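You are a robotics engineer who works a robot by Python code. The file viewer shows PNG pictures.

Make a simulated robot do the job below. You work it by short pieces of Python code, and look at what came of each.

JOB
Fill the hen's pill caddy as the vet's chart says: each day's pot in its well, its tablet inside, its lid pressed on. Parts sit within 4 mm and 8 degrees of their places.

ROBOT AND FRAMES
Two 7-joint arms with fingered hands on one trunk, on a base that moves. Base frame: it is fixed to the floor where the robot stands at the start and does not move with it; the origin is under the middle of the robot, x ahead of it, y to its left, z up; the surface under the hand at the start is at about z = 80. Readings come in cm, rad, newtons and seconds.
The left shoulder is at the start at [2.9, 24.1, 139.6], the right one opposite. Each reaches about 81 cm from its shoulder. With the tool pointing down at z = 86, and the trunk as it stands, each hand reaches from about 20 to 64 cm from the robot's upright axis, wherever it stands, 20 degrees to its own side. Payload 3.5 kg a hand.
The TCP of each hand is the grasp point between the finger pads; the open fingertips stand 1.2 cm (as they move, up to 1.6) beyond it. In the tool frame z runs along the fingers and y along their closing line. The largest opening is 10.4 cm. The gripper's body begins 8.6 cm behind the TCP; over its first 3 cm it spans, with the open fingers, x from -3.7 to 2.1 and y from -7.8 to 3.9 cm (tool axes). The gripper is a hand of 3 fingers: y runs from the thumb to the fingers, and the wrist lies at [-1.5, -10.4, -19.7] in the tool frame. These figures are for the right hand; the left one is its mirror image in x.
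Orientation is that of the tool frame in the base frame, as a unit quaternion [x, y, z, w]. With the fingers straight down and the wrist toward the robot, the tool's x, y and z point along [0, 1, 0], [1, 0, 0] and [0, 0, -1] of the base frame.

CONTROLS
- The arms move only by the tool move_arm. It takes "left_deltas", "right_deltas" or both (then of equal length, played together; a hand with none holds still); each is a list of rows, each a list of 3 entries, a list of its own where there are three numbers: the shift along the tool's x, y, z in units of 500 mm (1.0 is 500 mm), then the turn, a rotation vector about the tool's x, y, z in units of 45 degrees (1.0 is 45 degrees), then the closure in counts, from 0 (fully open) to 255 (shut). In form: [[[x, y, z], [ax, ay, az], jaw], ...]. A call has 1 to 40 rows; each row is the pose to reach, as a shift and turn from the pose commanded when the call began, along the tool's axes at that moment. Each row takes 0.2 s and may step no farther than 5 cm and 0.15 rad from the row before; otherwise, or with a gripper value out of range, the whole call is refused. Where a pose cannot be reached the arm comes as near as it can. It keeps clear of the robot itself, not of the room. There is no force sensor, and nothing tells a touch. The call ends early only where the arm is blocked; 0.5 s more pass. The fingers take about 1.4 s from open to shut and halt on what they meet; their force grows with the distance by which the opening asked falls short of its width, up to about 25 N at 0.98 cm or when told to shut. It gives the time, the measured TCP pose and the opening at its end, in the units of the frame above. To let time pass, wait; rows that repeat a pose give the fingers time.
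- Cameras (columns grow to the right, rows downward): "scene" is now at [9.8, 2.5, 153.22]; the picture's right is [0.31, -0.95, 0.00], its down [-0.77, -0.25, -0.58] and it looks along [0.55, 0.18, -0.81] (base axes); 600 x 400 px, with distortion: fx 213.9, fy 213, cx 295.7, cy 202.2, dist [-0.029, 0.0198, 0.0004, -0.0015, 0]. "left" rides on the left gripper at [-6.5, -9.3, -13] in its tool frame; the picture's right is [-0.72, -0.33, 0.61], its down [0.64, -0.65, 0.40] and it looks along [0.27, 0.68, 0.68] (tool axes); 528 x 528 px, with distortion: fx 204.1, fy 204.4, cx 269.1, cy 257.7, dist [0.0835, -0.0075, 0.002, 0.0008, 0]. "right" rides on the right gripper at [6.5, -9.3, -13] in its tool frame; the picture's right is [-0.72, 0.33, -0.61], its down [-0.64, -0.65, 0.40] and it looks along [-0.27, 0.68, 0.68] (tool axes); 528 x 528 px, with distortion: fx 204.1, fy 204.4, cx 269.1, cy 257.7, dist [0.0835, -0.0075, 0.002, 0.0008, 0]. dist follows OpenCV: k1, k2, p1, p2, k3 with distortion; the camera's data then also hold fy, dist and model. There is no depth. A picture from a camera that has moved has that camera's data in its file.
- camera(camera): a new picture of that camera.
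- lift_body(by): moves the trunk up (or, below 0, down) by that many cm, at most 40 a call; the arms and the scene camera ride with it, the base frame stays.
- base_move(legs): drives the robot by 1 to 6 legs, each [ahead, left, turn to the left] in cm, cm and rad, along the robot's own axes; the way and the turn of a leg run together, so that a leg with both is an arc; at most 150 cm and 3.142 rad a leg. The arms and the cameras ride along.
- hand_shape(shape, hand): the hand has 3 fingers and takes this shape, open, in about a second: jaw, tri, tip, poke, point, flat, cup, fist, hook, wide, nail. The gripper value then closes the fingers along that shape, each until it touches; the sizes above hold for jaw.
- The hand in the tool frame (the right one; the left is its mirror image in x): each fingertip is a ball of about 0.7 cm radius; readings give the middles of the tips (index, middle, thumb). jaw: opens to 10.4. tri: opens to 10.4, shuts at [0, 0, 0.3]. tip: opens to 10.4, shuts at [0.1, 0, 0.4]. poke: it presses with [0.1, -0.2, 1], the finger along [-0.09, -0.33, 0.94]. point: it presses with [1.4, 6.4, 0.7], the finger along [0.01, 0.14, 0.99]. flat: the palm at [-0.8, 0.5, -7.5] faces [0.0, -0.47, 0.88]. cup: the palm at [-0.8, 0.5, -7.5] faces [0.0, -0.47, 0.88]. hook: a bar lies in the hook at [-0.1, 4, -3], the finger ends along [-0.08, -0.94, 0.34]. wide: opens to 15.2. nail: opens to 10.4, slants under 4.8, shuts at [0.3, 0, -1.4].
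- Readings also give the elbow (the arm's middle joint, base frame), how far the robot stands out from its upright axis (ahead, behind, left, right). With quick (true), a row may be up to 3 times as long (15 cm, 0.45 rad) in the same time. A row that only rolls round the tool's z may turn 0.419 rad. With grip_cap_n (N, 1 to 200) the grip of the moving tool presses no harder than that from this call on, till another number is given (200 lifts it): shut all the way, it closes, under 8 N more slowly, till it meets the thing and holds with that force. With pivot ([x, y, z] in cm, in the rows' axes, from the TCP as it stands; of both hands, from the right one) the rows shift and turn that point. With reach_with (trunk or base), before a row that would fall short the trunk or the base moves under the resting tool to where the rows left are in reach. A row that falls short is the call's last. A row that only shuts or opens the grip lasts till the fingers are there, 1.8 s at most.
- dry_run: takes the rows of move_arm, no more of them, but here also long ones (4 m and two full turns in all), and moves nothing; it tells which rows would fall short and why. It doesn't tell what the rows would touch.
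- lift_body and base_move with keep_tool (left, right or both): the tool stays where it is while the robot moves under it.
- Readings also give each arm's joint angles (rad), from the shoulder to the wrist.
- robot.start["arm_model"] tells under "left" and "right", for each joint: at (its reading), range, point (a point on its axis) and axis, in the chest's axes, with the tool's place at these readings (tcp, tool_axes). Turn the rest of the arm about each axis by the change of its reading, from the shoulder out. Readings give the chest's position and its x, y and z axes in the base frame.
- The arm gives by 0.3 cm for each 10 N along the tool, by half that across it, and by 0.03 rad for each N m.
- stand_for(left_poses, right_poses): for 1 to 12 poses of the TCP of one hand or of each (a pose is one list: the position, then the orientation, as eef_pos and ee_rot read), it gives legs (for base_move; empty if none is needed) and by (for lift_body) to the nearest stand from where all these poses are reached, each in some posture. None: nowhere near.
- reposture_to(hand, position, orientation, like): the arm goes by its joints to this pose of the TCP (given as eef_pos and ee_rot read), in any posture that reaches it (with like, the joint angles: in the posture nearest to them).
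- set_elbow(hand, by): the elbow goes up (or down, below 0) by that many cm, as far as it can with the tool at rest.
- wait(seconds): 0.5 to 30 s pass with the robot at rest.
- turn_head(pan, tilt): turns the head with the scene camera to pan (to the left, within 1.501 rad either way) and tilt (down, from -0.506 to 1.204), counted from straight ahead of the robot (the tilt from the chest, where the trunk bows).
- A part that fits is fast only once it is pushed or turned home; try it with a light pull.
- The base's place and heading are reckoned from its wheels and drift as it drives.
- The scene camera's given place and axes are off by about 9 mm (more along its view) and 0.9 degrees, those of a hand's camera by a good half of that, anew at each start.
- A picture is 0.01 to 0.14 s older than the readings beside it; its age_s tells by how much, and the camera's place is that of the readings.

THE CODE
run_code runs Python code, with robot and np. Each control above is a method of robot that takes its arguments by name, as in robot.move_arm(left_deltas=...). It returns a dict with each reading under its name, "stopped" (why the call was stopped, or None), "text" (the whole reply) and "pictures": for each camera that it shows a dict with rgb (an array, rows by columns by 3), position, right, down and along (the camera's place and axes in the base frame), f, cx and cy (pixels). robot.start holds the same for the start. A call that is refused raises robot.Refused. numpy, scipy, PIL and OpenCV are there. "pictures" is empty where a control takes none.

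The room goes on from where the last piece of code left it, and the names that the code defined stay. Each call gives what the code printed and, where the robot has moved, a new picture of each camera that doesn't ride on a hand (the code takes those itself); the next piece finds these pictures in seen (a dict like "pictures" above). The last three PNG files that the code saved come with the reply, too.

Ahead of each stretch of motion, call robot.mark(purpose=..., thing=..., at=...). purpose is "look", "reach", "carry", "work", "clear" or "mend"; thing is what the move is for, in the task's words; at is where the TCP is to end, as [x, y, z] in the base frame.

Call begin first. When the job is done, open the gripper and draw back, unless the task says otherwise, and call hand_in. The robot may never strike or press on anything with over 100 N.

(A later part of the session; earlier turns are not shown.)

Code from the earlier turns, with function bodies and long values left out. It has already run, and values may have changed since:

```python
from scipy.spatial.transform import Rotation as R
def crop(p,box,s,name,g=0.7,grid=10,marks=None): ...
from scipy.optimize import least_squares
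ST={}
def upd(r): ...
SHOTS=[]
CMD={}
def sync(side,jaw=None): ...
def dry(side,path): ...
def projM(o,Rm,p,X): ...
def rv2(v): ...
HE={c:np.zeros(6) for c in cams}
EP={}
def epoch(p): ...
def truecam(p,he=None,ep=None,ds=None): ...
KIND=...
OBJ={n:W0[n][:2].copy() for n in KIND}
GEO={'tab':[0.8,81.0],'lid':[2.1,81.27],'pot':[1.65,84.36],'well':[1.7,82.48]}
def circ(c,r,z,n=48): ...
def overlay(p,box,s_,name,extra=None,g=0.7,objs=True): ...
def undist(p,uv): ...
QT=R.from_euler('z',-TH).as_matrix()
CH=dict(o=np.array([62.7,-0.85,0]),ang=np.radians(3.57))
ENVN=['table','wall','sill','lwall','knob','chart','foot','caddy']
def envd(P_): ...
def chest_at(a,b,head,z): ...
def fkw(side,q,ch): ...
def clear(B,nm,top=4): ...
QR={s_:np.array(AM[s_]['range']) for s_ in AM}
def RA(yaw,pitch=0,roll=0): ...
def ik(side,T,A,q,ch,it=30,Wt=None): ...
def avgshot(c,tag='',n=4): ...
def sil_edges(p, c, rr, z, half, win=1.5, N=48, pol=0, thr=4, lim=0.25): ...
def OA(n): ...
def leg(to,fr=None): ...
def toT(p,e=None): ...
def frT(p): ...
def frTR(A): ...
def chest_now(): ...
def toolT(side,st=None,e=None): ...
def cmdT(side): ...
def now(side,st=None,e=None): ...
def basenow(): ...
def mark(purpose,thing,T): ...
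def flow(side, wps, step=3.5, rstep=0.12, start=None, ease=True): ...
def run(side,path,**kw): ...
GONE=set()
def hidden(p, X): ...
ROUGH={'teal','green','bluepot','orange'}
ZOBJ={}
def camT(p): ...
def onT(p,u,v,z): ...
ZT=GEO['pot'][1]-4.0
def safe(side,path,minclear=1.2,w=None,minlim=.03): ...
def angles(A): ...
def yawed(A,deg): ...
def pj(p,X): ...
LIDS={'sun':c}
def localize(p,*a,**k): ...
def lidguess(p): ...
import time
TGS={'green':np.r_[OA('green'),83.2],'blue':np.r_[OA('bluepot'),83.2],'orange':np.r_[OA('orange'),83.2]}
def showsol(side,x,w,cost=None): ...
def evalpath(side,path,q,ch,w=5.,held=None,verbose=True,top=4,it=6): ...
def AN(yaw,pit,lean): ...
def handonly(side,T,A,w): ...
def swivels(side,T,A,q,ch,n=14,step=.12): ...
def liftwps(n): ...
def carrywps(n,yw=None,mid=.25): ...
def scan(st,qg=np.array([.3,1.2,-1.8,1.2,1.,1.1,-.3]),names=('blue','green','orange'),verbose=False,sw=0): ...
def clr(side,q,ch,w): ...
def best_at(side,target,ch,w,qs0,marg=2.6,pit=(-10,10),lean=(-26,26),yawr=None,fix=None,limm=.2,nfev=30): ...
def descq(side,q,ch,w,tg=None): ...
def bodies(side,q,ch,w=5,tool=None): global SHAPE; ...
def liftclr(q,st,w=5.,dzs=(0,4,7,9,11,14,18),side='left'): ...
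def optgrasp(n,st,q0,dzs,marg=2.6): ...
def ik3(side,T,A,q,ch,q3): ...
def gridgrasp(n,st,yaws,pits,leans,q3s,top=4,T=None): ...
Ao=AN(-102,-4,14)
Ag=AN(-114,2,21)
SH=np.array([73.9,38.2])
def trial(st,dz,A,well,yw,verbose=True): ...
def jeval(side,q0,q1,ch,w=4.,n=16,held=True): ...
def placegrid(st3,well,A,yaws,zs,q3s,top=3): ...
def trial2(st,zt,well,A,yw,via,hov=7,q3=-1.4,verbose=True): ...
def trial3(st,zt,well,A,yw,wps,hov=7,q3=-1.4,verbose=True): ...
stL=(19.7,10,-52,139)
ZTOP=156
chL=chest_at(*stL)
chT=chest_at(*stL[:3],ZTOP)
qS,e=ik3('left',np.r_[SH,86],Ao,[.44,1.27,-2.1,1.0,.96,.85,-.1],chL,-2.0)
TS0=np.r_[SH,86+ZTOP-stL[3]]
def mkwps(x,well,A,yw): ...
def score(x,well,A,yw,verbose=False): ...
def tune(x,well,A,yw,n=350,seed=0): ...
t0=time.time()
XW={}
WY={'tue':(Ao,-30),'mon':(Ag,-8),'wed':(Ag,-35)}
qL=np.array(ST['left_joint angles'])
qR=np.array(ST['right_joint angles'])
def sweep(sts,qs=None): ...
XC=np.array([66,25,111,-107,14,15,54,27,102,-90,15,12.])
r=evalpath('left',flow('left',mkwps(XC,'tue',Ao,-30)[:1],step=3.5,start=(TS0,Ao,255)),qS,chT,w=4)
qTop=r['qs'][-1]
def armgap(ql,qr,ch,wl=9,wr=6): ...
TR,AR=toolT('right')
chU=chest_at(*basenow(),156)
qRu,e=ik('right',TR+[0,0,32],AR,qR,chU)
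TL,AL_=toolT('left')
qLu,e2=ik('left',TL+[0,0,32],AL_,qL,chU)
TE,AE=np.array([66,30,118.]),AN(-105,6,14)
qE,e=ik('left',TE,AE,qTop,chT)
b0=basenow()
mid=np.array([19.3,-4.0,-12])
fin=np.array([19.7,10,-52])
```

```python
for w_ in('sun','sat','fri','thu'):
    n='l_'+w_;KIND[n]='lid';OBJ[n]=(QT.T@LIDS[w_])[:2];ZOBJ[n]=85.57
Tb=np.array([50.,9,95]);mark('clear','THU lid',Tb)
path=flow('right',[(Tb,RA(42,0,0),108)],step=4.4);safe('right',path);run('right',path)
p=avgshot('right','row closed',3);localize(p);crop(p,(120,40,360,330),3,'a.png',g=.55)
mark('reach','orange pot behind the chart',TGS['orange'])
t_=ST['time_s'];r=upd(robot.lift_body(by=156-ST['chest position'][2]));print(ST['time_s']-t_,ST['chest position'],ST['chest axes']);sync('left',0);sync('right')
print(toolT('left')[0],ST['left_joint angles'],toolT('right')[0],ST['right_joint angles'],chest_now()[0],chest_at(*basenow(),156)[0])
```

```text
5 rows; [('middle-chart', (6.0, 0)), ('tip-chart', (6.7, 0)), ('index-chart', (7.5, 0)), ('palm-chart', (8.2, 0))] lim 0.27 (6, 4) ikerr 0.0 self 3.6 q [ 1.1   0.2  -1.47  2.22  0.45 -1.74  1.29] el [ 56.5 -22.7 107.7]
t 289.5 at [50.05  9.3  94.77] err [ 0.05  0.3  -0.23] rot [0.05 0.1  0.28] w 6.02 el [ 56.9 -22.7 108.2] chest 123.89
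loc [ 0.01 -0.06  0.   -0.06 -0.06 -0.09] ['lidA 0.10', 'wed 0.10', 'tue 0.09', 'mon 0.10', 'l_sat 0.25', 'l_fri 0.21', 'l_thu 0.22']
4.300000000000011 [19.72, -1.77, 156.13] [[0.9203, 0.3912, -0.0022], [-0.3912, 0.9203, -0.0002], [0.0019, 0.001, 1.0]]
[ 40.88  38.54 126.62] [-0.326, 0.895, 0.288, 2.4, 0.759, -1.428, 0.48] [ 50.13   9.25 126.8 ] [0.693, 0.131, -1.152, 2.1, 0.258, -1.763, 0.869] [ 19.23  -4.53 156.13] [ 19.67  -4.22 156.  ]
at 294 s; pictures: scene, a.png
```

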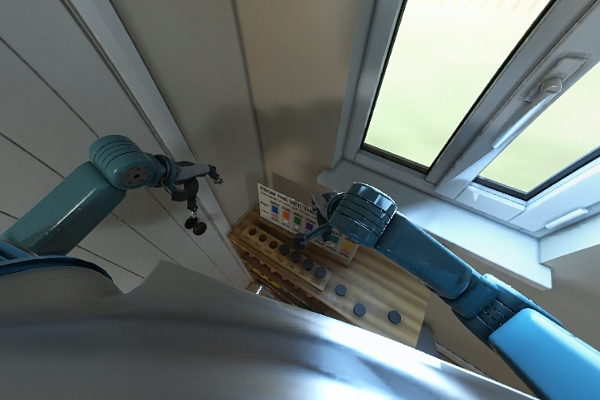

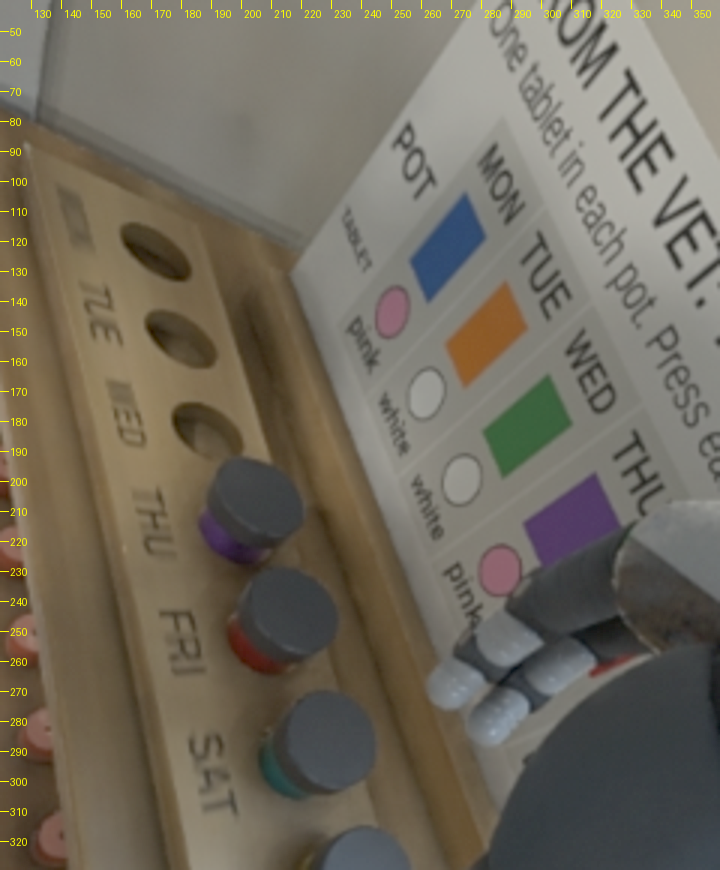

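```python
pl0=avgshot('left','high',3);ps0=avgshot('scene','high',3);pr0=avgshot('right','high',3)
qL=np.array(ST['left_joint angles']);qR=np.array(ST['right_joint angles'])
_cat=chest_at
def chest_at(a,b,head,z):
    d=139.63-z;pit=np.interp(d,[-26,-16.5,0,3.75,15.74,30,49],[0,.002,.0253,.0379,.1028,.195,.33]);x=np.interp(d,[-26,-16.5,0,3.75,15.74,30,49],[-.2,-.15,.76,1.24,3.61,6.8,11.5])
    Z_=rv2([0,0,np.radians(head)]);return np.array([a,b,z])+Z_@[x,0,0],Z_@rv2([0,pit,0])
b0=basenow();mid=np.array([19.2,-4.2,-14]);fin=np.array([19.6,10,-52]);print(b0)
sweep([np.r_[b0+(mid-b0)*t,156] for t in np.linspace(0,1,8)]+[np.r_[mid+(fin-mid)*t,156] for t in np.linspace(0,1,8)])
r=upd(robot.base_move(legs=[leg(mid),leg(fin,mid)]));EPOCH=3;EP[3]=EP[2].copy();sync('left',0);sync('right');print(r['text'][-400:] if r['stopped'] else '',basenow(),ST['time_s'])
pl=avgshot('left','stand L',3);pr=avgshot('right','stand L',3);ps=avgshot('scene','stand L',3)
overlay(pl,(0,0,528,528),2,'a.png',g=.6);overlay(pr,(0,0,528,528),2,'b.png',g=.6)
```

```text
[19.4  -4.29 15.24]
[('left elbow-lwall', 4.6), ('left middle-wall', 6.1), ('right middle-wall', 20.0), ('right tip-sill', 20.5), ('left tip-knob', 20.9), ('right index-wall', 22.3)]
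 [ 19.25  10.07 -51.22] 297.9
at 298 s; pictures: scene, a.png, b.png
```

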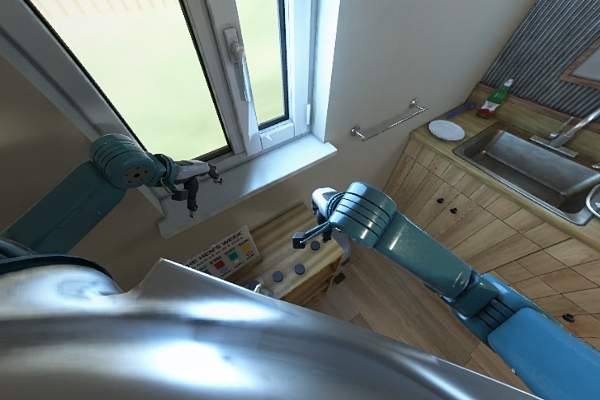

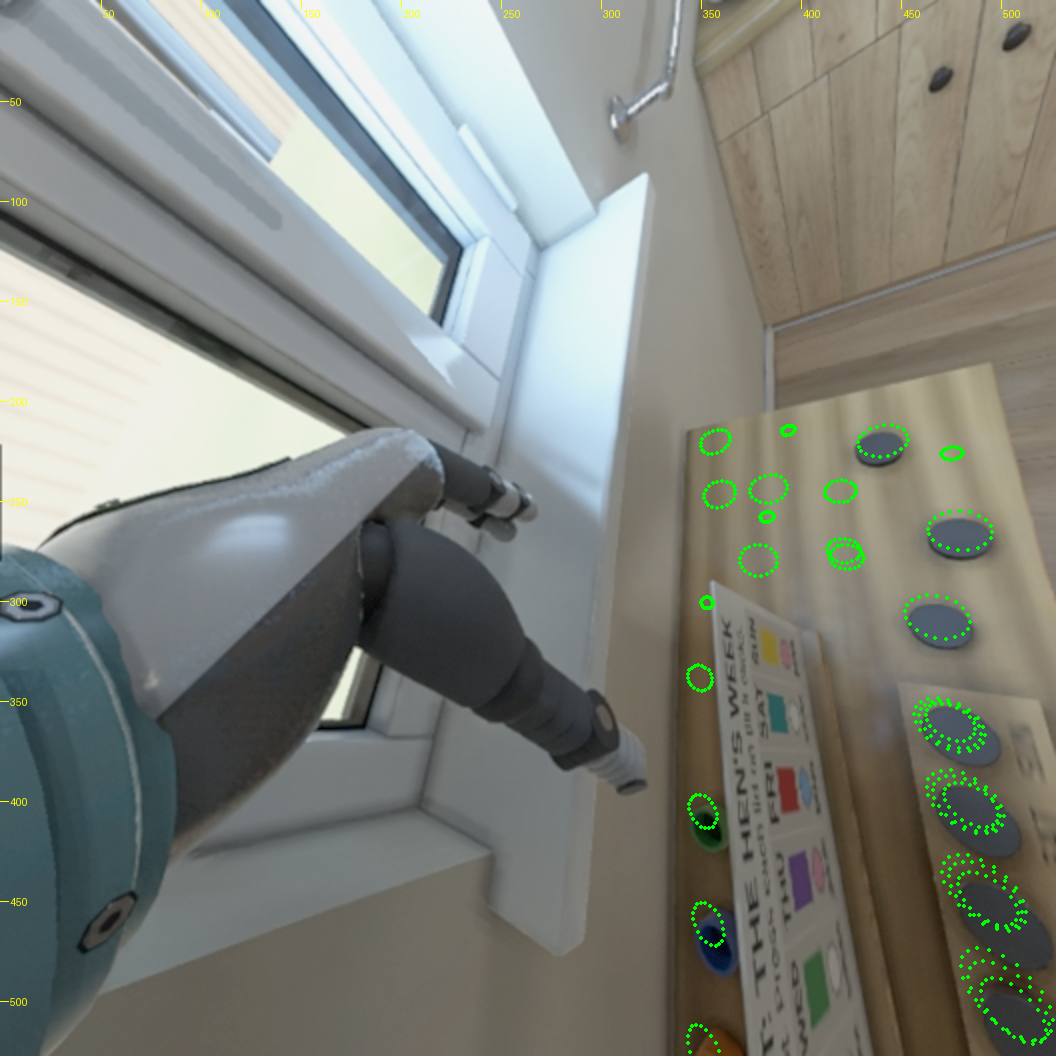

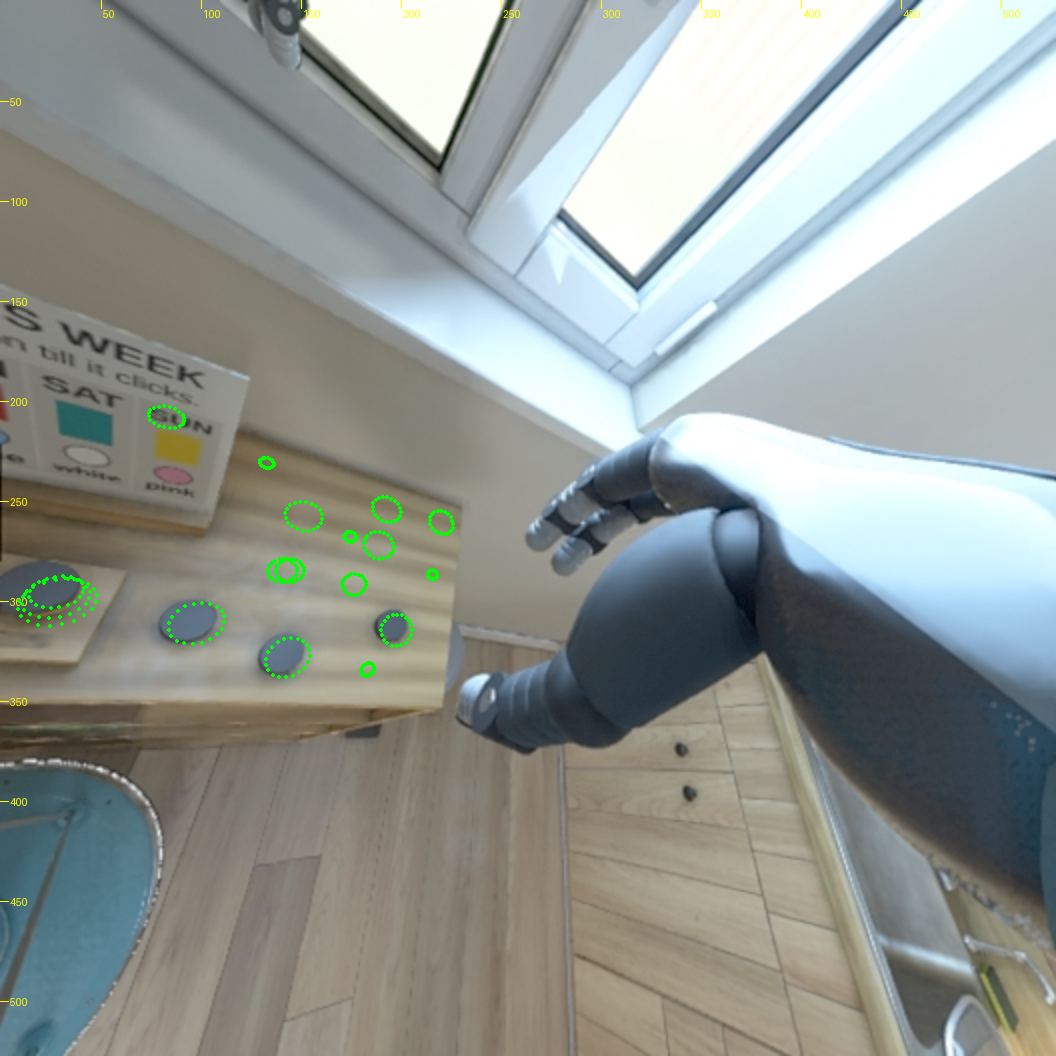

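```python
def ZO(n): return ZOBJ.get(n,GEO[KIND[n]][1])
def coarse(picks,e):
    def res(ep):
        r=[]
        for p,n,u,v in picks:
            o,M=truecam(p,ep=ep,ds=np.zeros(6));r+=list(projM(o,M,p,np.r_[OBJ[n],ZO(n)])[0]-[u,v])
        return r
    so=least_squares(res,EP[e],x_scale=[1,1,.02]);EP[e]=so.x;print(so.x*[1,1,57.3],so.fun.round(1))
coarse([(pr,'lidA',94.5,310),(pr,'lidB',141.5,328),(pr,'lidC',196,312.5),(pl,'lidC',439.5,223.5),(pl,'lidB',480,268.5),(pl,'lidA',470,312),(pl,'l_sun',478,366),(pl,'l_sat',487,406),(pl,'l_fri',497,456)],3)
print(basenow())
def ovl(p,box,s_,name,g=.6,extra=None):
    o,M=truecam(p);mk=[];gone=p.get('gone',GONE)
    for n in OBJ:
        if n in gone: continue
        X=circ(OBJ[n],GEO[KIND[n]][0],ZO(n),n=20);cc=(X-o)@M
        if cc[:,2].min()>2 and np.abs(cc[:,:2]/cc[:,2:]).max()<1.6: mk+=list(projM(o,M,p,X))
    if extra is not None: mk+=list(pj(p,extra))
    crop(p,box,s_,name,g=g,grid=20 if s_>2 else 50,marks=mk)
print(GONE,ROUGH,list(OBJ))
ovl(pl,(330,190,528,528),3,'a.png',extra=np.array([[67.56,-.7,104.55],[66.15,21.9,104.55],[73.8,22.9,112.6],[73.8,22.9,109.9]]));ovl(pr,(0,140,260,360),4,'b.png',extra=np.array([[67.56,-.7,104.55]]))
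```

```text
[ 0.04 -0.35  0.01] [ 0.2  0.8 -0.5 -0.2  0.   1.4  0.8 -1.4 -0.6 -1.3 -1.5 -1.4 -0.8 -1.2
 -0.7  1.2  0.6  2.1]
[ 19.38   9.71 -51.58]
{'pinkF', 'yellow', 'lidG', 'purple', 'lidF', 'lidD', 'sat', 'p_sun', 'lidE', 'p_thu', 'red', 'p_sat', 'fri', 'p_fri', 'blue', 'white', 'sun', 'teal', 'thu', 'pinkR'} {'teal', 'orange', 'bluepot', 'green'} ['white', 'pinkR', 'pinkF', 'blue', 'lidA', 'lidB', 'lidC', 'lidD', 'lidE', 'lidF', 'lidG', 'red', 'purple', 'yellow', 'sun', 'sat', 'fri', 'thu', 'wed', 'tue', 'mon', 'teal', 'green', 'bluepot', 'orange', 'p_fri', 'p_thu', 'p_sun', 'p_sat', 'l_sun', 'l_sat', 'l_fri', 'l_thu']
at 298 s; pictures: a.png, b.png
```

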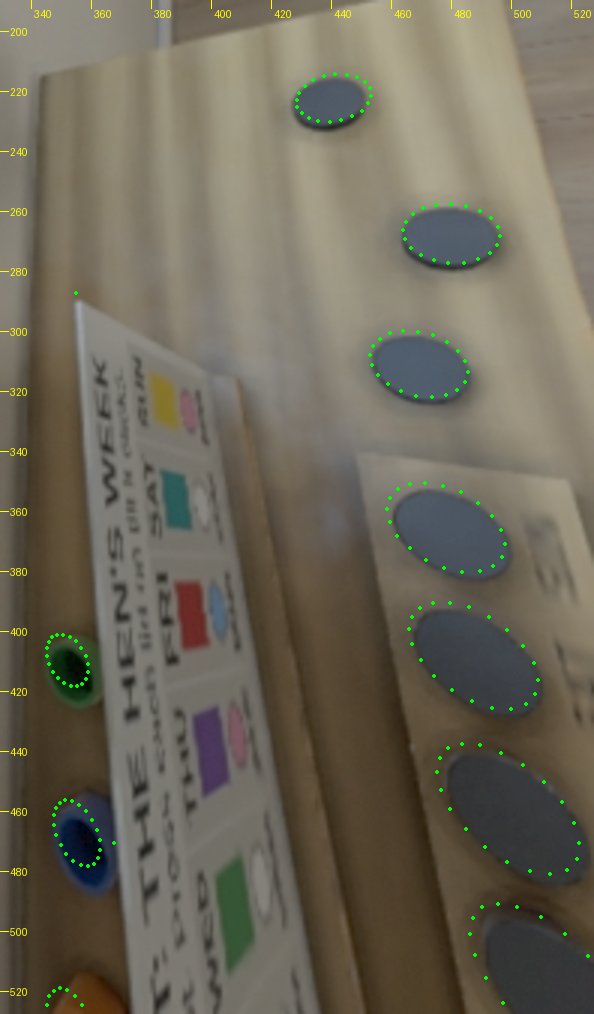

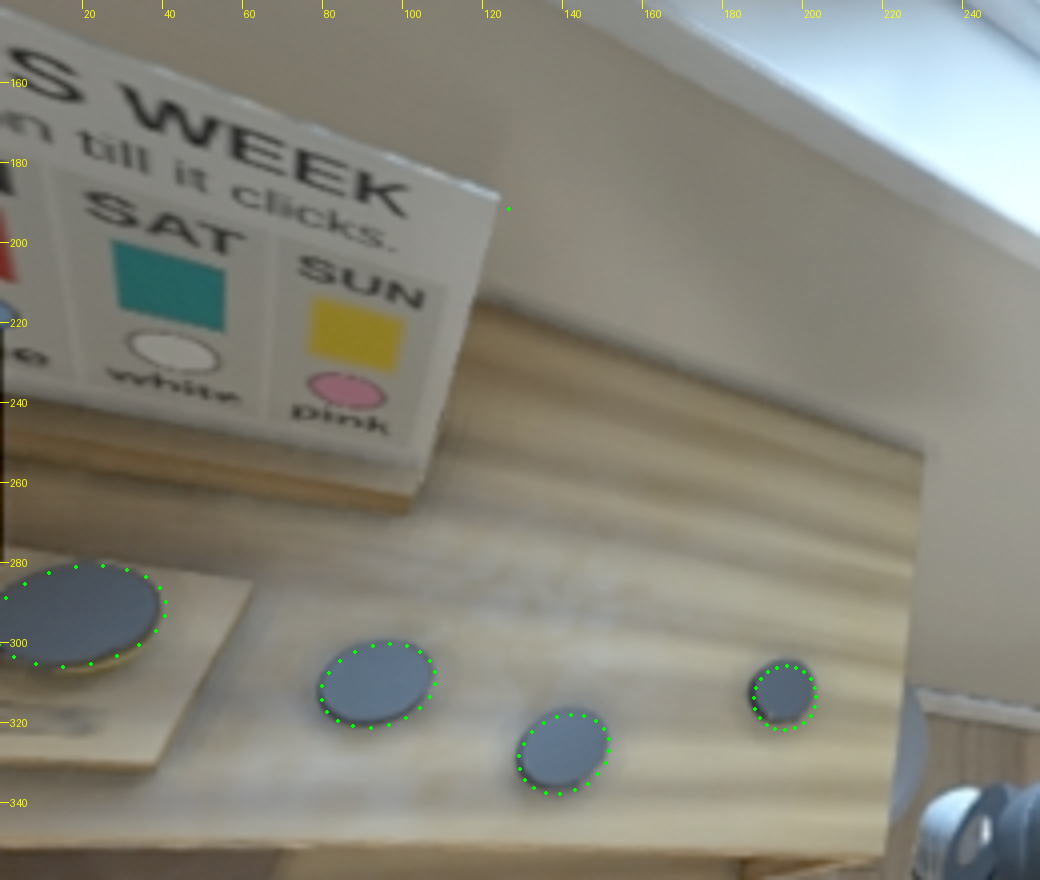

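```python
sync('left',0);sync('right');chN=chest_now();qL=np.array(ST['left_joint angles']);qR=np.array(ST['right_joint angles'])
qE,e=ik3('left',TE,AE,qE,chN,-2.0);ws,Ts,tl,sd=jeval('left',qL,qE,chN,w=10,n=24,held=False);print(qE,e,ws,Ts.min(0),sd,fkw('left',qE,chN)[2][3])
print('gap',[round(float(armgap(qL+(qE-qL)*t,qR,chN)),1) for t in np.linspace(0,1,9)])
def repose(side,T,A,q):
    r=upd(robot.reposture_to(hand=side,position=[float(v) for v in frT(T)],orientation=[float(v) for v in R.from_matrix(frTR(A)).as_quat()],like=[float(v) for v in q]))
    CMD[side]=[frT(T),frTR(A),CMD[side][2]];p_,M_=toolT(side);print('t',ST['time_s'],'at',p_,'err',p_-T,'rot',np.degrees(R.from_matrix(M_@A.T).as_rotvec()),'q',ST[side+'_joint angles'],'el',toT(ST[side+'_elbow']).round(1),'chest',ST['chest position'][2]);return r
assert ws[0][1]>3.5
mark('reach','orange pot behind the chart',TGS['orange']);r=repose('left',TE,AE,qE)
print([l for l in r['text'].split('\n') if not l.startswith(('left_','right_'))])
pl=avgshot('left','over chart',3);ovl(pl,(0,0,528,528),2,'a.png')
```

```text
[ 0.73  2.   -2.    1.91  0.4   0.6   0.08] 8.608455985381625e-08 [('elbow-lwall', 3.0), ('tip-sill', 3.5), ('middle-wall', 5.9)] [ 66.    -1.33 116.25] 15.833193340318537 [ 57.48  46.69 162.68]
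gap [19.4, 17.8, 16.5, 16.0, 18.4, 20.9, 20.9, 20.9, 20.9]
Traceback (most recent call last):
  File "code185", line 8, in <module>
    assert ws[0][1]>3.5
           ^^^^^^^^^^^^
AssertionError
at 298 s; pictures: none, as the robot has not moved
```

```python
stL=tuple(np.r_[basenow(),139]);chL=chest_at(*stL);chT=chest_now();print(chT[0],chest_at(*stL[:3],156.1)[0])
qS,e=ik3('left',np.r_[SH,86],Ao,qS,chL,-2.0);TS0=np.r_[SH,86+17.1];qS,e=ik('left',TS0,Ao,qS,chT);print(qS,e)
for TE,AE in((np.array([64,26,115.]),AN(-107,14,14)),(np.array([62,24,116.]),AN(-107,16,14)),(np.array([62,26,114.]),AN(-107,18,14))):
    r=evalpath('left',flow('left',[((72.8,37,108.8),Ao,0),(TE,AE,0)],step=3,start=(TS0,Ao,0)),qS,chT,w=5);qE=r['qs'][-1]
    ws,Ts,tl,sd=jeval('left',qL,qE,chT,w=10,n=24,held=False);print('  ',ws,Ts.min(0),round(sd),min(armgap(qL+(qE-qL)*t,qR,chT) for t in np.linspace(0,1,9)))
```

```text
[ 19.72   9.63 156.  ] [ 19.29   9.82 156.1 ]
[ 0.38  1.41 -2.01  1.1   0.84  0.85 -0.08] 5.445419510863303e-08
9 [('wrist-wall', (3.2, 0)), ('cam-lwall', (3.6, 0)), ('wrist-lwall', (4.6, 2)), ('index-chart', (4.8, 0))] lim 0.57 (3, 0) q6 0.73 self 19.6 ik 0.0 dq 0.14 q [ 0.54  1.8  -1.95  1.84  0.7   0.75 -0.2 ] el [ 61.  44. 159.]
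   [('elbow-lwall', 5.5), ('middle-wall', 5.9), ('tip-chart', 6.1)] [ 61.78  -1.53 112.56] 15 13.670963150518823
10 [('wrist-wall', (3.2, 0)), ('cam-lwall', (3.7, 0)), ('wrist-lwall', (4.6, 2)), ('index-chart', (4.8, 0))] lim 0.57 (3, 0) q6 0.72 self 19.6 ik 0.0 dq 0.15 q [ 0.56  1.82 -1.97  1.94  0.74  0.72 -0.26] el [ 61.  44. 159.]
   [('elbow-lwall', 5.3), ('middle-wall', 5.9), ('tip-chart', 7.6)] [ 60.11  -1.66 113.74] 14 12.23163363230808
9 [('wrist-wall', (3.1, 0)), ('cam-lwall', (3.7, 0)), ('wrist-lwall', (4.5, 2)), ('index-chart', (4.8, 0))] lim 0.54 (3, 8) q6 0.74 self 19.7 ik 0.0 dq 0.15 q [ 0.52  1.73 -2.02  1.8   0.79  0.87 -0.3 ] el [ 62.  43. 157.]
   [('tip-chart', 5.4), ('middle-wall', 5.9), ('elbow-lwall', 6.1)] [ 59.36  -1.82 111.22] 14 12.502007879037755
at 298 s; pictures: none, as the robot has not moved
```

```python
TE,AE=np.array([64,26,115.]),AN(-107,14,14);qE,e=ik('left',TE,AE,[.54,1.8,-1.95,1.84,.7,.75,-.2],chT)
mark('reach','orange pot behind the chart',TGS['orange']);r=repose('left',TE,AE,qE)
print([l for l in r['text'].split('\n') if not l.startswith(('left_','right_'))])
pl=avgshot('left','over chart',3);ovl(pl,(0,0,528,528),2,'a.png')
```

```text
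t 301.6 at [ 63.98  26.1  115.04] err [-0.02  0.1   0.04] rot [ 0.01 -0.   -0.15] q [0.485, 1.787, -1.908, 1.831, 0.719, 0.764, -0.209] el [ 61.7  43.9 159. ] chest 156.06
['time_s: 301.6', 'trunk travel left (down, up): [-65.5, 9.9]', 'robot x, y, heading: [17.78, 12.71, -0.759]', 'stands out: [40.4, 24.0, 61.5, 32.6]', 'chest position: [17.93, 12.61, 156.06]', 'chest axes: [[0.7253, -0.6884, -0.0022], [0.6884, 0.7253, 0.0], [0.0016, -0.0015, 1.0]]', 'head pan, tilt: [0.318, 0.948]']
at 302 s; pictures: scene, a.png
```

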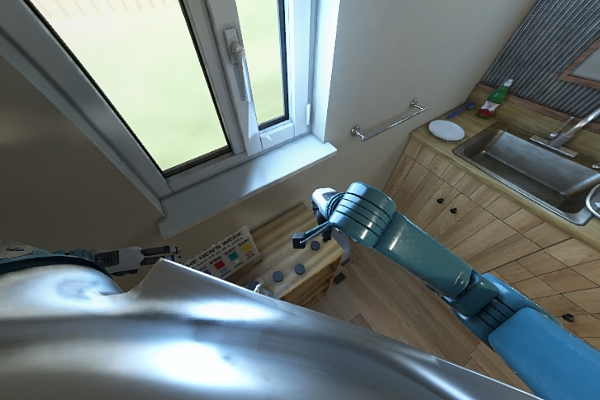

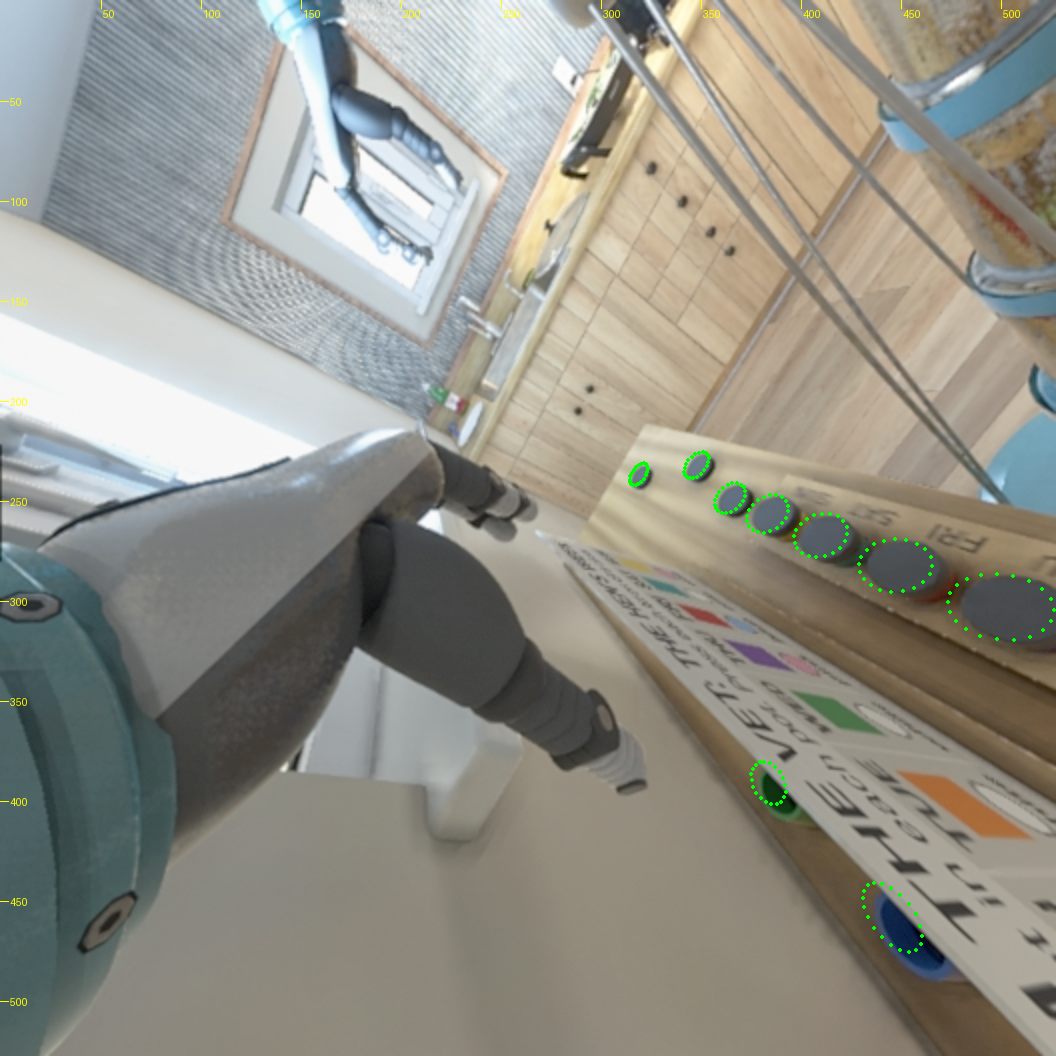

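```python
def safeq(side,path,w=5.,held=False,mc=1.5,ml=.05):
    r=evalpath(side,path,np.array(ST[side+'_joint angles']),chest_now(),w=w,held=held);t=dry(side,path)
    assert t.startswith('every row'),t[:500]
    assert r['cl']>=mc and r['lim']>ml,(r['cl'],r['lim']);return r
def runq(side,path,**kw):
    r=run(side,path,**kw);print('   q',np.round(ST[side+'_joint angles'],2));return r
path=flow('left',[((70,34,112.5),AN(-104,3,14),100),(np.r_[SH+[-.3,-.6],110],Ao,130)],step=3.5);r=safeq('left',path);runq('left',path)
pl=avgshot('left','shaft top',4);ovl(pl,(230,200,528,528),3,'a.png',g=.5)
```

```text
6 [('wrist-wall', (3.2, 5)), ('wrist-lwall', (4.0, 5)), ('elbow-lwall', (5.4, 2)), ('tip-sill', (7.2, 1))] lim 0.66 (3, 0) q6 0.73 self 19.7 ik 0.0 dq 0.1 q [ 0.42  1.68 -1.89  1.39  0.64  0.73  0.  ] el [ 63.  43. 156.]
t 303.3 at [ 73.64  37.64 109.98] err [ 0.04  0.04 -0.02] rot [-0.02  0.11 -0.11] w 5.49 el [ 62.9  42.4 155.8] chest 156.06
   q [ 0.4   1.67 -1.87  1.39  0.65  0.74 -0.  ]
at 303 s; pictures: scene, a.png
```

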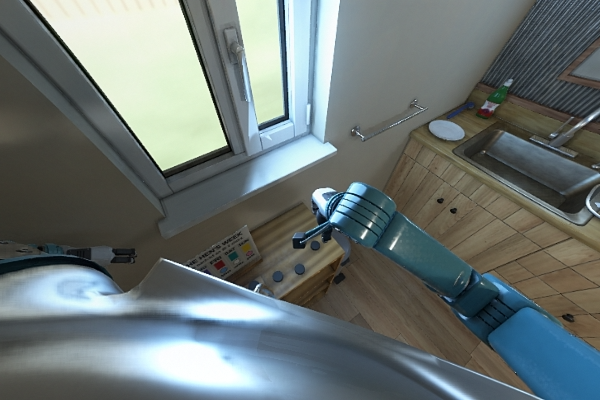

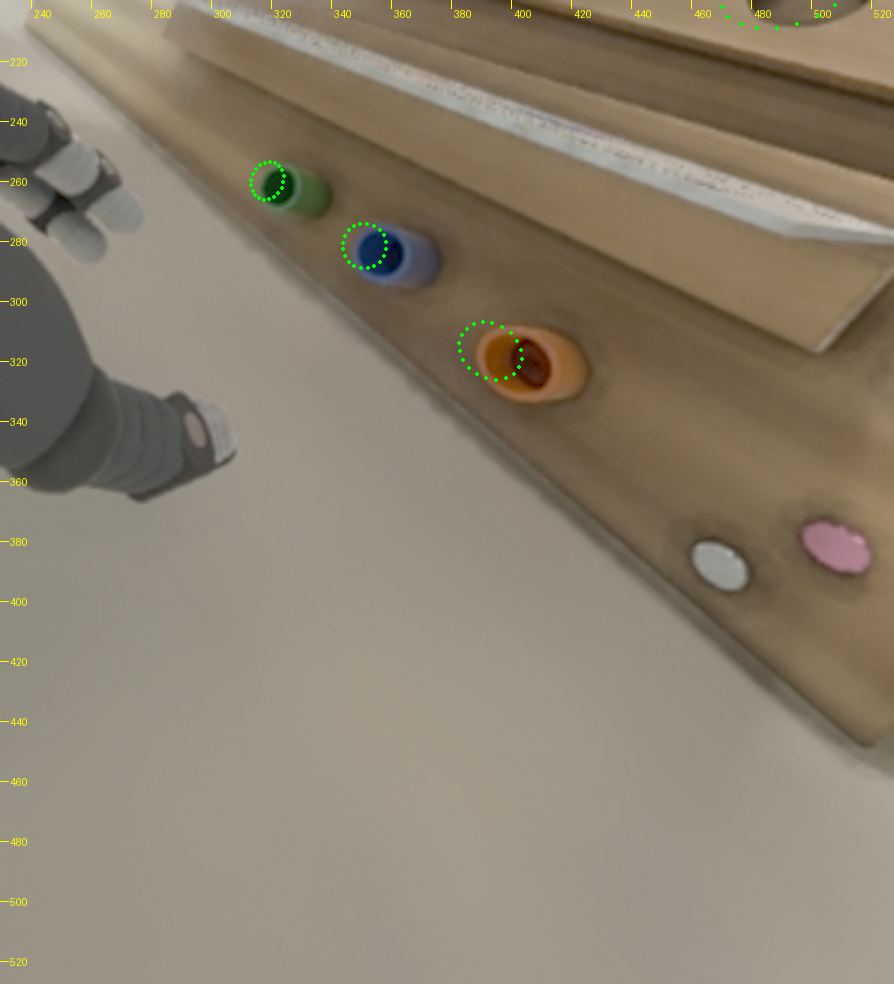

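```python
for n,u,v in(('green',323,262),('bluepot',356.5,284),('orange',401,321)):
    X=onT(pl,u,v,84.16);print(n,X,OA(n));OBJ[n]=(QT.T@X)[:2];ROUGH.discard(n)
for n,u,v in(('w2',469.5,388),('pinkM',508.5,381.5)):
    X=onT(pl,u,v,80.88);print(n,X);OBJ[n]=(QT.T@X)[:2];KIND[n]='tab'
LP=[q_ for q_ in SHOTS if q_['cam']=='left' and q_.get('tag') in('stand L','over chart','shaft top','high')]+[[q_ for q_ in SHOTS if q_['cam']=='left' and q_.get('tag')=='lid thu'][-1],[q_ for q_ in SHOTS if q_['cam']=='left' and q_.get('tag')=='point shape'][-1]]
RPS=[q_ for q_ in SHOTS if q_['cam']=='right' and q_.get('tag')=='stand L']
print([(q_['tag'],epoch(q_)) for q_ in LP])
def feats2(p,win,names=None):
    out=[];gone=p.setdefault('gone',set(GONE))
    for n in OBJ:
        if n in gone or (names and n not in names) or OBJT.get(n,0)>p['st']['time_s']: continue
        rr,z=GEO[KIND[n]][0],ZO(n);lid=KIND[n]=='lid'
        e=sil_edges(p,OBJ[n],rr,z,'far' if lid else 'all',win=win,N=36,thr=4,pol=1 if lid else 0,lim=.1)
        if e is None: continue
        o,d,w,E=e;X=o+d*((z-o[2])/d[:,2])[:,None];k=~hidden(p,X)
        if k.sum()<(11 if lid else 22) or np.linalg.norm(X.mean(0)-o)>70: continue
        out.append((n,np.c_[undist(p,E[k]),np.ones(k.sum())],w[k],rr,z))
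    return out
OBJT={'l_sun':222,'l_sat':243,'l_fri':261,'l_thu':288}
def bundle(PS,free,e,wins=(3,2,1.3),cam='left',hesig=(.4,.006),fithe=True):
    he0=np.zeros(6)
    for win in wins:
        F=[feats2(p,win) for p in PS];k0=9+2*len(free)
        x0=np.r_[HE[cam],EP[e],np.concatenate([OBJ[n] for n in free]+[np.zeros(0)]),np.concatenate([p.get('ds',np.zeros(6)) for p in PS])];hs=HE[cam].copy()
        def res(x,raw=False):
            r=[];rep=[]
            for i,p in enumerate(PS):
                ds=x[k0+6*i:k0+6*i+6];o,M=truecam(p,he=x[:6] if p['cam']==cam else None,ep=x[6:9] if epoch(p)==e else None,ds=ds);ln=[]
                for n,nx,w,rr,z in F[i]:
                    c=x[9+2*free.index(n):11+2*free.index(n)] if n in free else OBJ[n];d=nx@M.T;X=o+d*((z-o[2])/d[:,2])[:,None];er=(np.linalg.norm(X[:,:2]-c,axis=1)-rr)*w
                    r.append(np.sign(er)*np.sqrt(np.log1p((er/.4)**2))*.4/.25/np.sqrt(len(er)/5)*(.6 if KIND[n]=='lid' else 1));ln.append('%s %.2f'%(n,np.median(np.abs(er))))
                r.append(ds/[.07,.07,.07,.002,.002,.002]);rep.append((p['tag'],ds[:3].round(2),ln))
            r.append(np.r_[x[:3]/hesig[0],x[3:6]/hesig[1]] if fithe else (x[:6]-hs)*1e3);r.append((x[6:9]-EP[e])/[1,1,.03]);r.append((x[9:k0]-x0[9:k0])/3)
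            return rep if raw else np.concatenate(r)
        so=least_squares(res,x0,x_scale='jac',max_nfev=10);x=so.x;HE[cam]=x[:6];EP[e]=x[6:9]
        for j,n in enumerate(free): OBJ[n]=x[9+2*j:11+2*j]
        for i,p in enumerate(PS): p['ds']=x[k0+6*i:k0+6*i+6]
    sd=np.sqrt(np.diag(np.linalg.pinv(so.jac.T@so.jac)));k6=np.array([1,1,1,57.3,57.3,57.3])
    print('HE',x[:6]*k6,'+-',sd[:6]*k6,'EP',x[6:9]*[1,1,57.3],'+-',sd[6:9]*[1,1,57.3]);print({n:OA(n) for n in free})
    for l in res(x,True): print(l)
for q_ in LP[-4:-2]: q_.pop('gone',None)
bundle(LP+RPS,['green','bluepot','orange','w2','pinkM'],3)
```

```text
green [73.82 22.18 84.16] [74.03 20.87]
bluepot [73.27 30.88 84.16] [73.53 29.73]
orange [73.75 39.56 84.16] [73.97 38.37]
w2 [76.06 48.61 80.88]
pinkM [72.49 50.11 80.88]
[('high', 2), ('stand L', 3), ('over chart', 3), ('shaft top', 3), ('lid thu', 2), ('point shape', 2)]
HE [ 0.03 -0.51 -0.42 -0.19 -0.27 -0.15] +- [0.08 0.08 0.05 0.1  0.11 0.08] EP [-0.03 -0.91 -0.65] +- [0.08 0.07 0.1 ]
{'green': array([74.02, 20.99]), 'bluepot': array([73.51, 29.85]), 'orange': array([73.92, 38.59]), 'w2': array([76.48, 47.57]), 'pinkM': array([72.97, 49.11])}
('high', array([ 0.  , -0.01, -0.04]), ['wed 0.10', 'tue 0.10', 'mon 0.19', 'l_sat 0.29', 'l_fri 0.30', 'l_thu 0.30'])
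('stand L', array([ 0.02,  0.04, -0.04]), ['lidA 0.29', 'lidB 0.15', 'lidC 0.11', 'green 0.10', 'bluepot 0.09', 'l_sun 0.60', 'l_sat 0.36', 'l_fri 0.57'])
('over chart', array([ 0.  , -0.  ,  0.01]), ['lidA 0.08', 'lidB 0.10', 'l_sun 0.26', 'l_sat 0.51', 'l_fri 0.13', 'l_thu 0.13'])
('shaft top', array([ 0.01, -0.1 ,  0.  ]), ['lidA 0.23', 'wed 0.08', 'tue 0.11', 'green 0.12', 'bluepot 0.10', 'orange 0.06', 'l_sat 0.50', 'l_fri 0.27', 'w2 0.25', 'pinkM 0.13'])
('lid thu', array([-0.01, -0.04,  0.02]), ['wed 0.10', 'tue 0.10', 'mon 0.10', 'l_fri 0.40'])
('point shape', array([-0.05, -0.05,  0.07]), ['wed 0.11', 'tue 0.10', 'mon 0.10', 'p_fri 0.10', 'p_thu 0.11'])
('stand L', array([-0.03,  0.07, -0.02]), ['lidA 0.15', 'lidB 0.14', 'lidC 0.11'])
at 303 s; pictures: none, as the robot has not moved
```

```python
sync('left',130);CMD['left']=[frT(toolT('left')[0]),frTR(toolT('left')[1]),130];sync('right');print(toolT('left')[0],angles(toolT('left')[1]),basenow())
def line(a,b,n=20): return np.linspace(a,b,n)
Qc=rv2([0,0,CH['ang']]);cf=lambda x,y,z:CH['o']+Qc@np.array([x,y,z])
ENVP=np.concatenate([line(cf(4.87,0,104.55),cf(4.87,45.4,104.55)),line(cf(5.37,0,104.5),cf(5.37,45.4,104.5)),line(cf(6.7,0,83.3),cf(6.7,45.5,83.3)),line(cf(6.7,45.5,83.3),cf(0,45.5,83.3),6),line(cf(6.7,45.5,80.2),cf(6.7,45.5,83.3),4),line(cf(4.87,45.4,104.55),cf(1.9,45.4,83.2),8),
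   line([78.7,0,ZT],[78.7,52.3,ZT],26),line([78.7,52.3,ZT],[60,52.3,ZT],10),line([79.8,55,80],[79.8,55,110],8),line([73.8,22.9,109.9],[79.8,22.9,109.9],4),line([73.8,22.9,109.9],[73.8,0,109.9],8)])
def envview(p,box,s_,name,g=.5):
    o,M=camT(p);cc=(ENVP-o)@M;k=(cc[:,2]>1)&(np.abs(cc[:,:2]/cc[:,2:]).max(1)<1.7);ovl(p,box,s_,name,g=g,extra=ENVP[k])
envview(pl,(200,130,528,528),3,'a.png');envview(LP[2],(150,200,528,528),3,'b.png')
```

```text
[ 73.91  36.89 109.98] [-102.78   -3.96   13.86] [ 19.33   9.59 -52.24]
at 303 s; pictures: a.png, b.png
```

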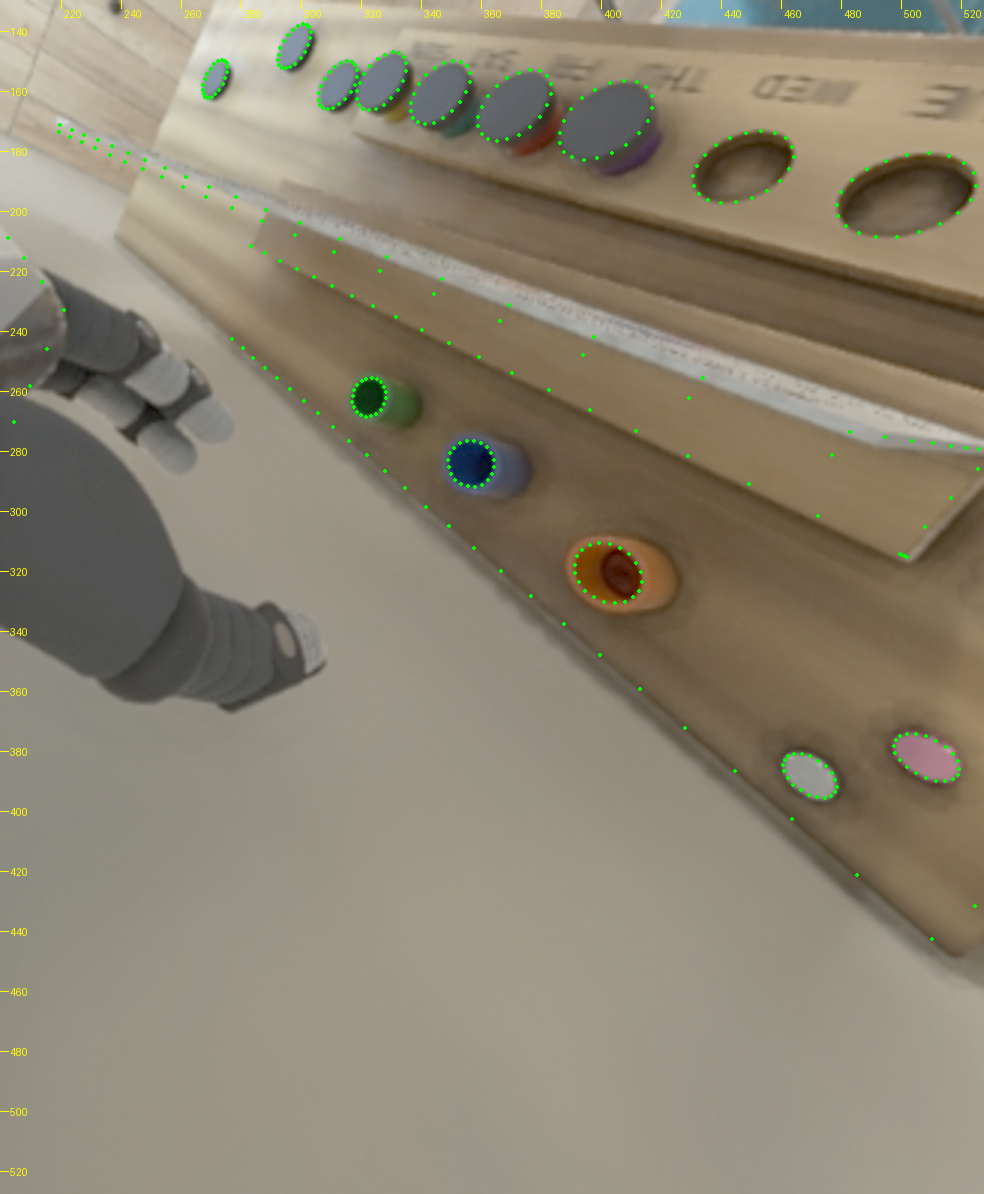

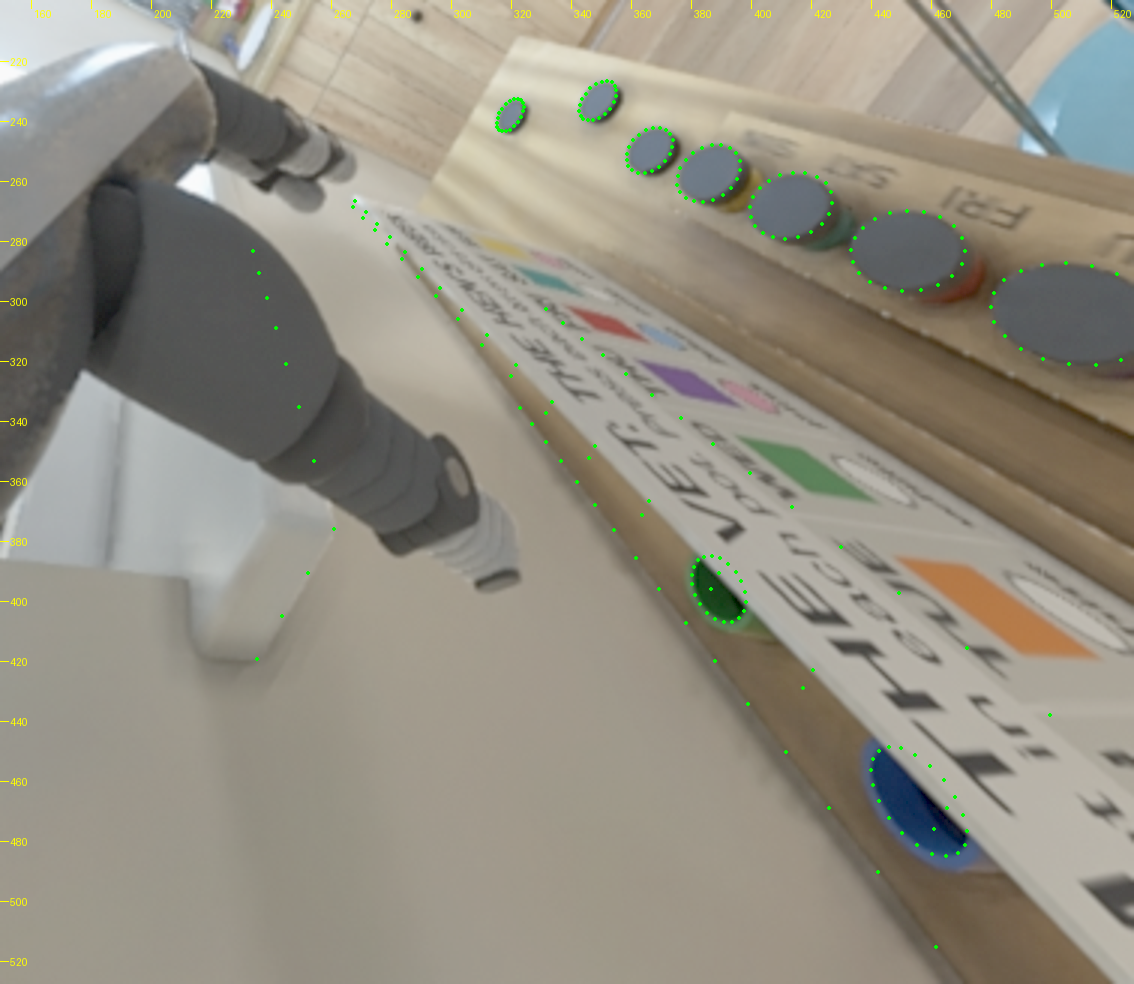

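```python
SH=np.array([73.85,38.4]);TGS={'green':np.r_[OA('green'),83.2],'blue':np.r_[OA('bluepot'),83.2],'orange':np.r_[OA('orange'),83.2]}
path=flow('left',[(np.r_[SH,103.2],Ao,130)],step=3.0);r=safeq('left',path);runq('left',path)
def trunk(by,side='left'):
    T0,A0=toolT(side);c0=cmdT(side);t_=ST['time_s'];r=upd(robot.lift_body(by=by));T1,A1=toolT(side)
    for s_ in('left','right'): sync(s_)
    print('trunk %.1f s'%(ST['time_s']-t_),'moved',T1-T0,'rot',np.degrees(R.from_matrix(A1@A0.T).as_rotvec()),'at',T1,'q',np.round(ST[side+'_joint angles'],2),'el',toT(ST[side+'_elbow']).round(1),'chest',chest_now()[0]);return r
def here(side='left',w=5):
    B,nm=now(side)[:2];print([(a+'-'+b,d) for (a,b),d in clear(B,nm,6)])
trunk(-6);here();pl=avgshot('left','shaft 97',4);localize(pl);envview(pl,(200,100,528,528),2,'a.png')
```

```text
4 [('wrist-wall', (2.8, 0)), ('cam-lwall', (3.3, 3)), ('index-chart', (4.4, 3)), ('tip-chart', (6.9, 0))] lim 0.6 (3, 3) q6 0.76 self 19.5 ik 0.0 dq 0.11 q [ 0.32  1.41 -1.97  1.07  0.86  0.88 -0.08] el [ 64.  40. 149.]
t 304.5 at [ 73.86  38.43 103.16] err [ 0.01  0.03 -0.04] rot [ 0.21 -0.07 -0.05] w 5.0 el [ 63.7  39.4 148.6] chest 156.06
   q [ 0.3   1.41 -1.94  1.08  0.85  0.87 -0.08]
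trunk 1.3 s moved [-0.15 -0.09 -5.91] rot [ 0.06 -0.14  0.24] at [73.72 38.34 97.25] q [-0.15  1.42 -1.38  1.09  0.7   0.81 -0.02] el [ 62.6  40.7 142.8] chest [ 19.59   9.35 150.  ]
[('wrist-wall', 3.1), ('index-chart', 3.2), ('palm-chart', 3.3), ('cam-lwall', 3.4), ('wrist-lwall', 3.5), ('flange-wall', 3.7)]
loc [ 0.02 -0.11  0.06 -0.04  0.04 -0.07] ['wed 0.03', 'tue 0.10', 'green 0.07', 'bluepot 0.09', 'orange 0.11', 'w2 0.20', 'pinkM 0.28']
at 306 s; pictures: scene, a.png
```

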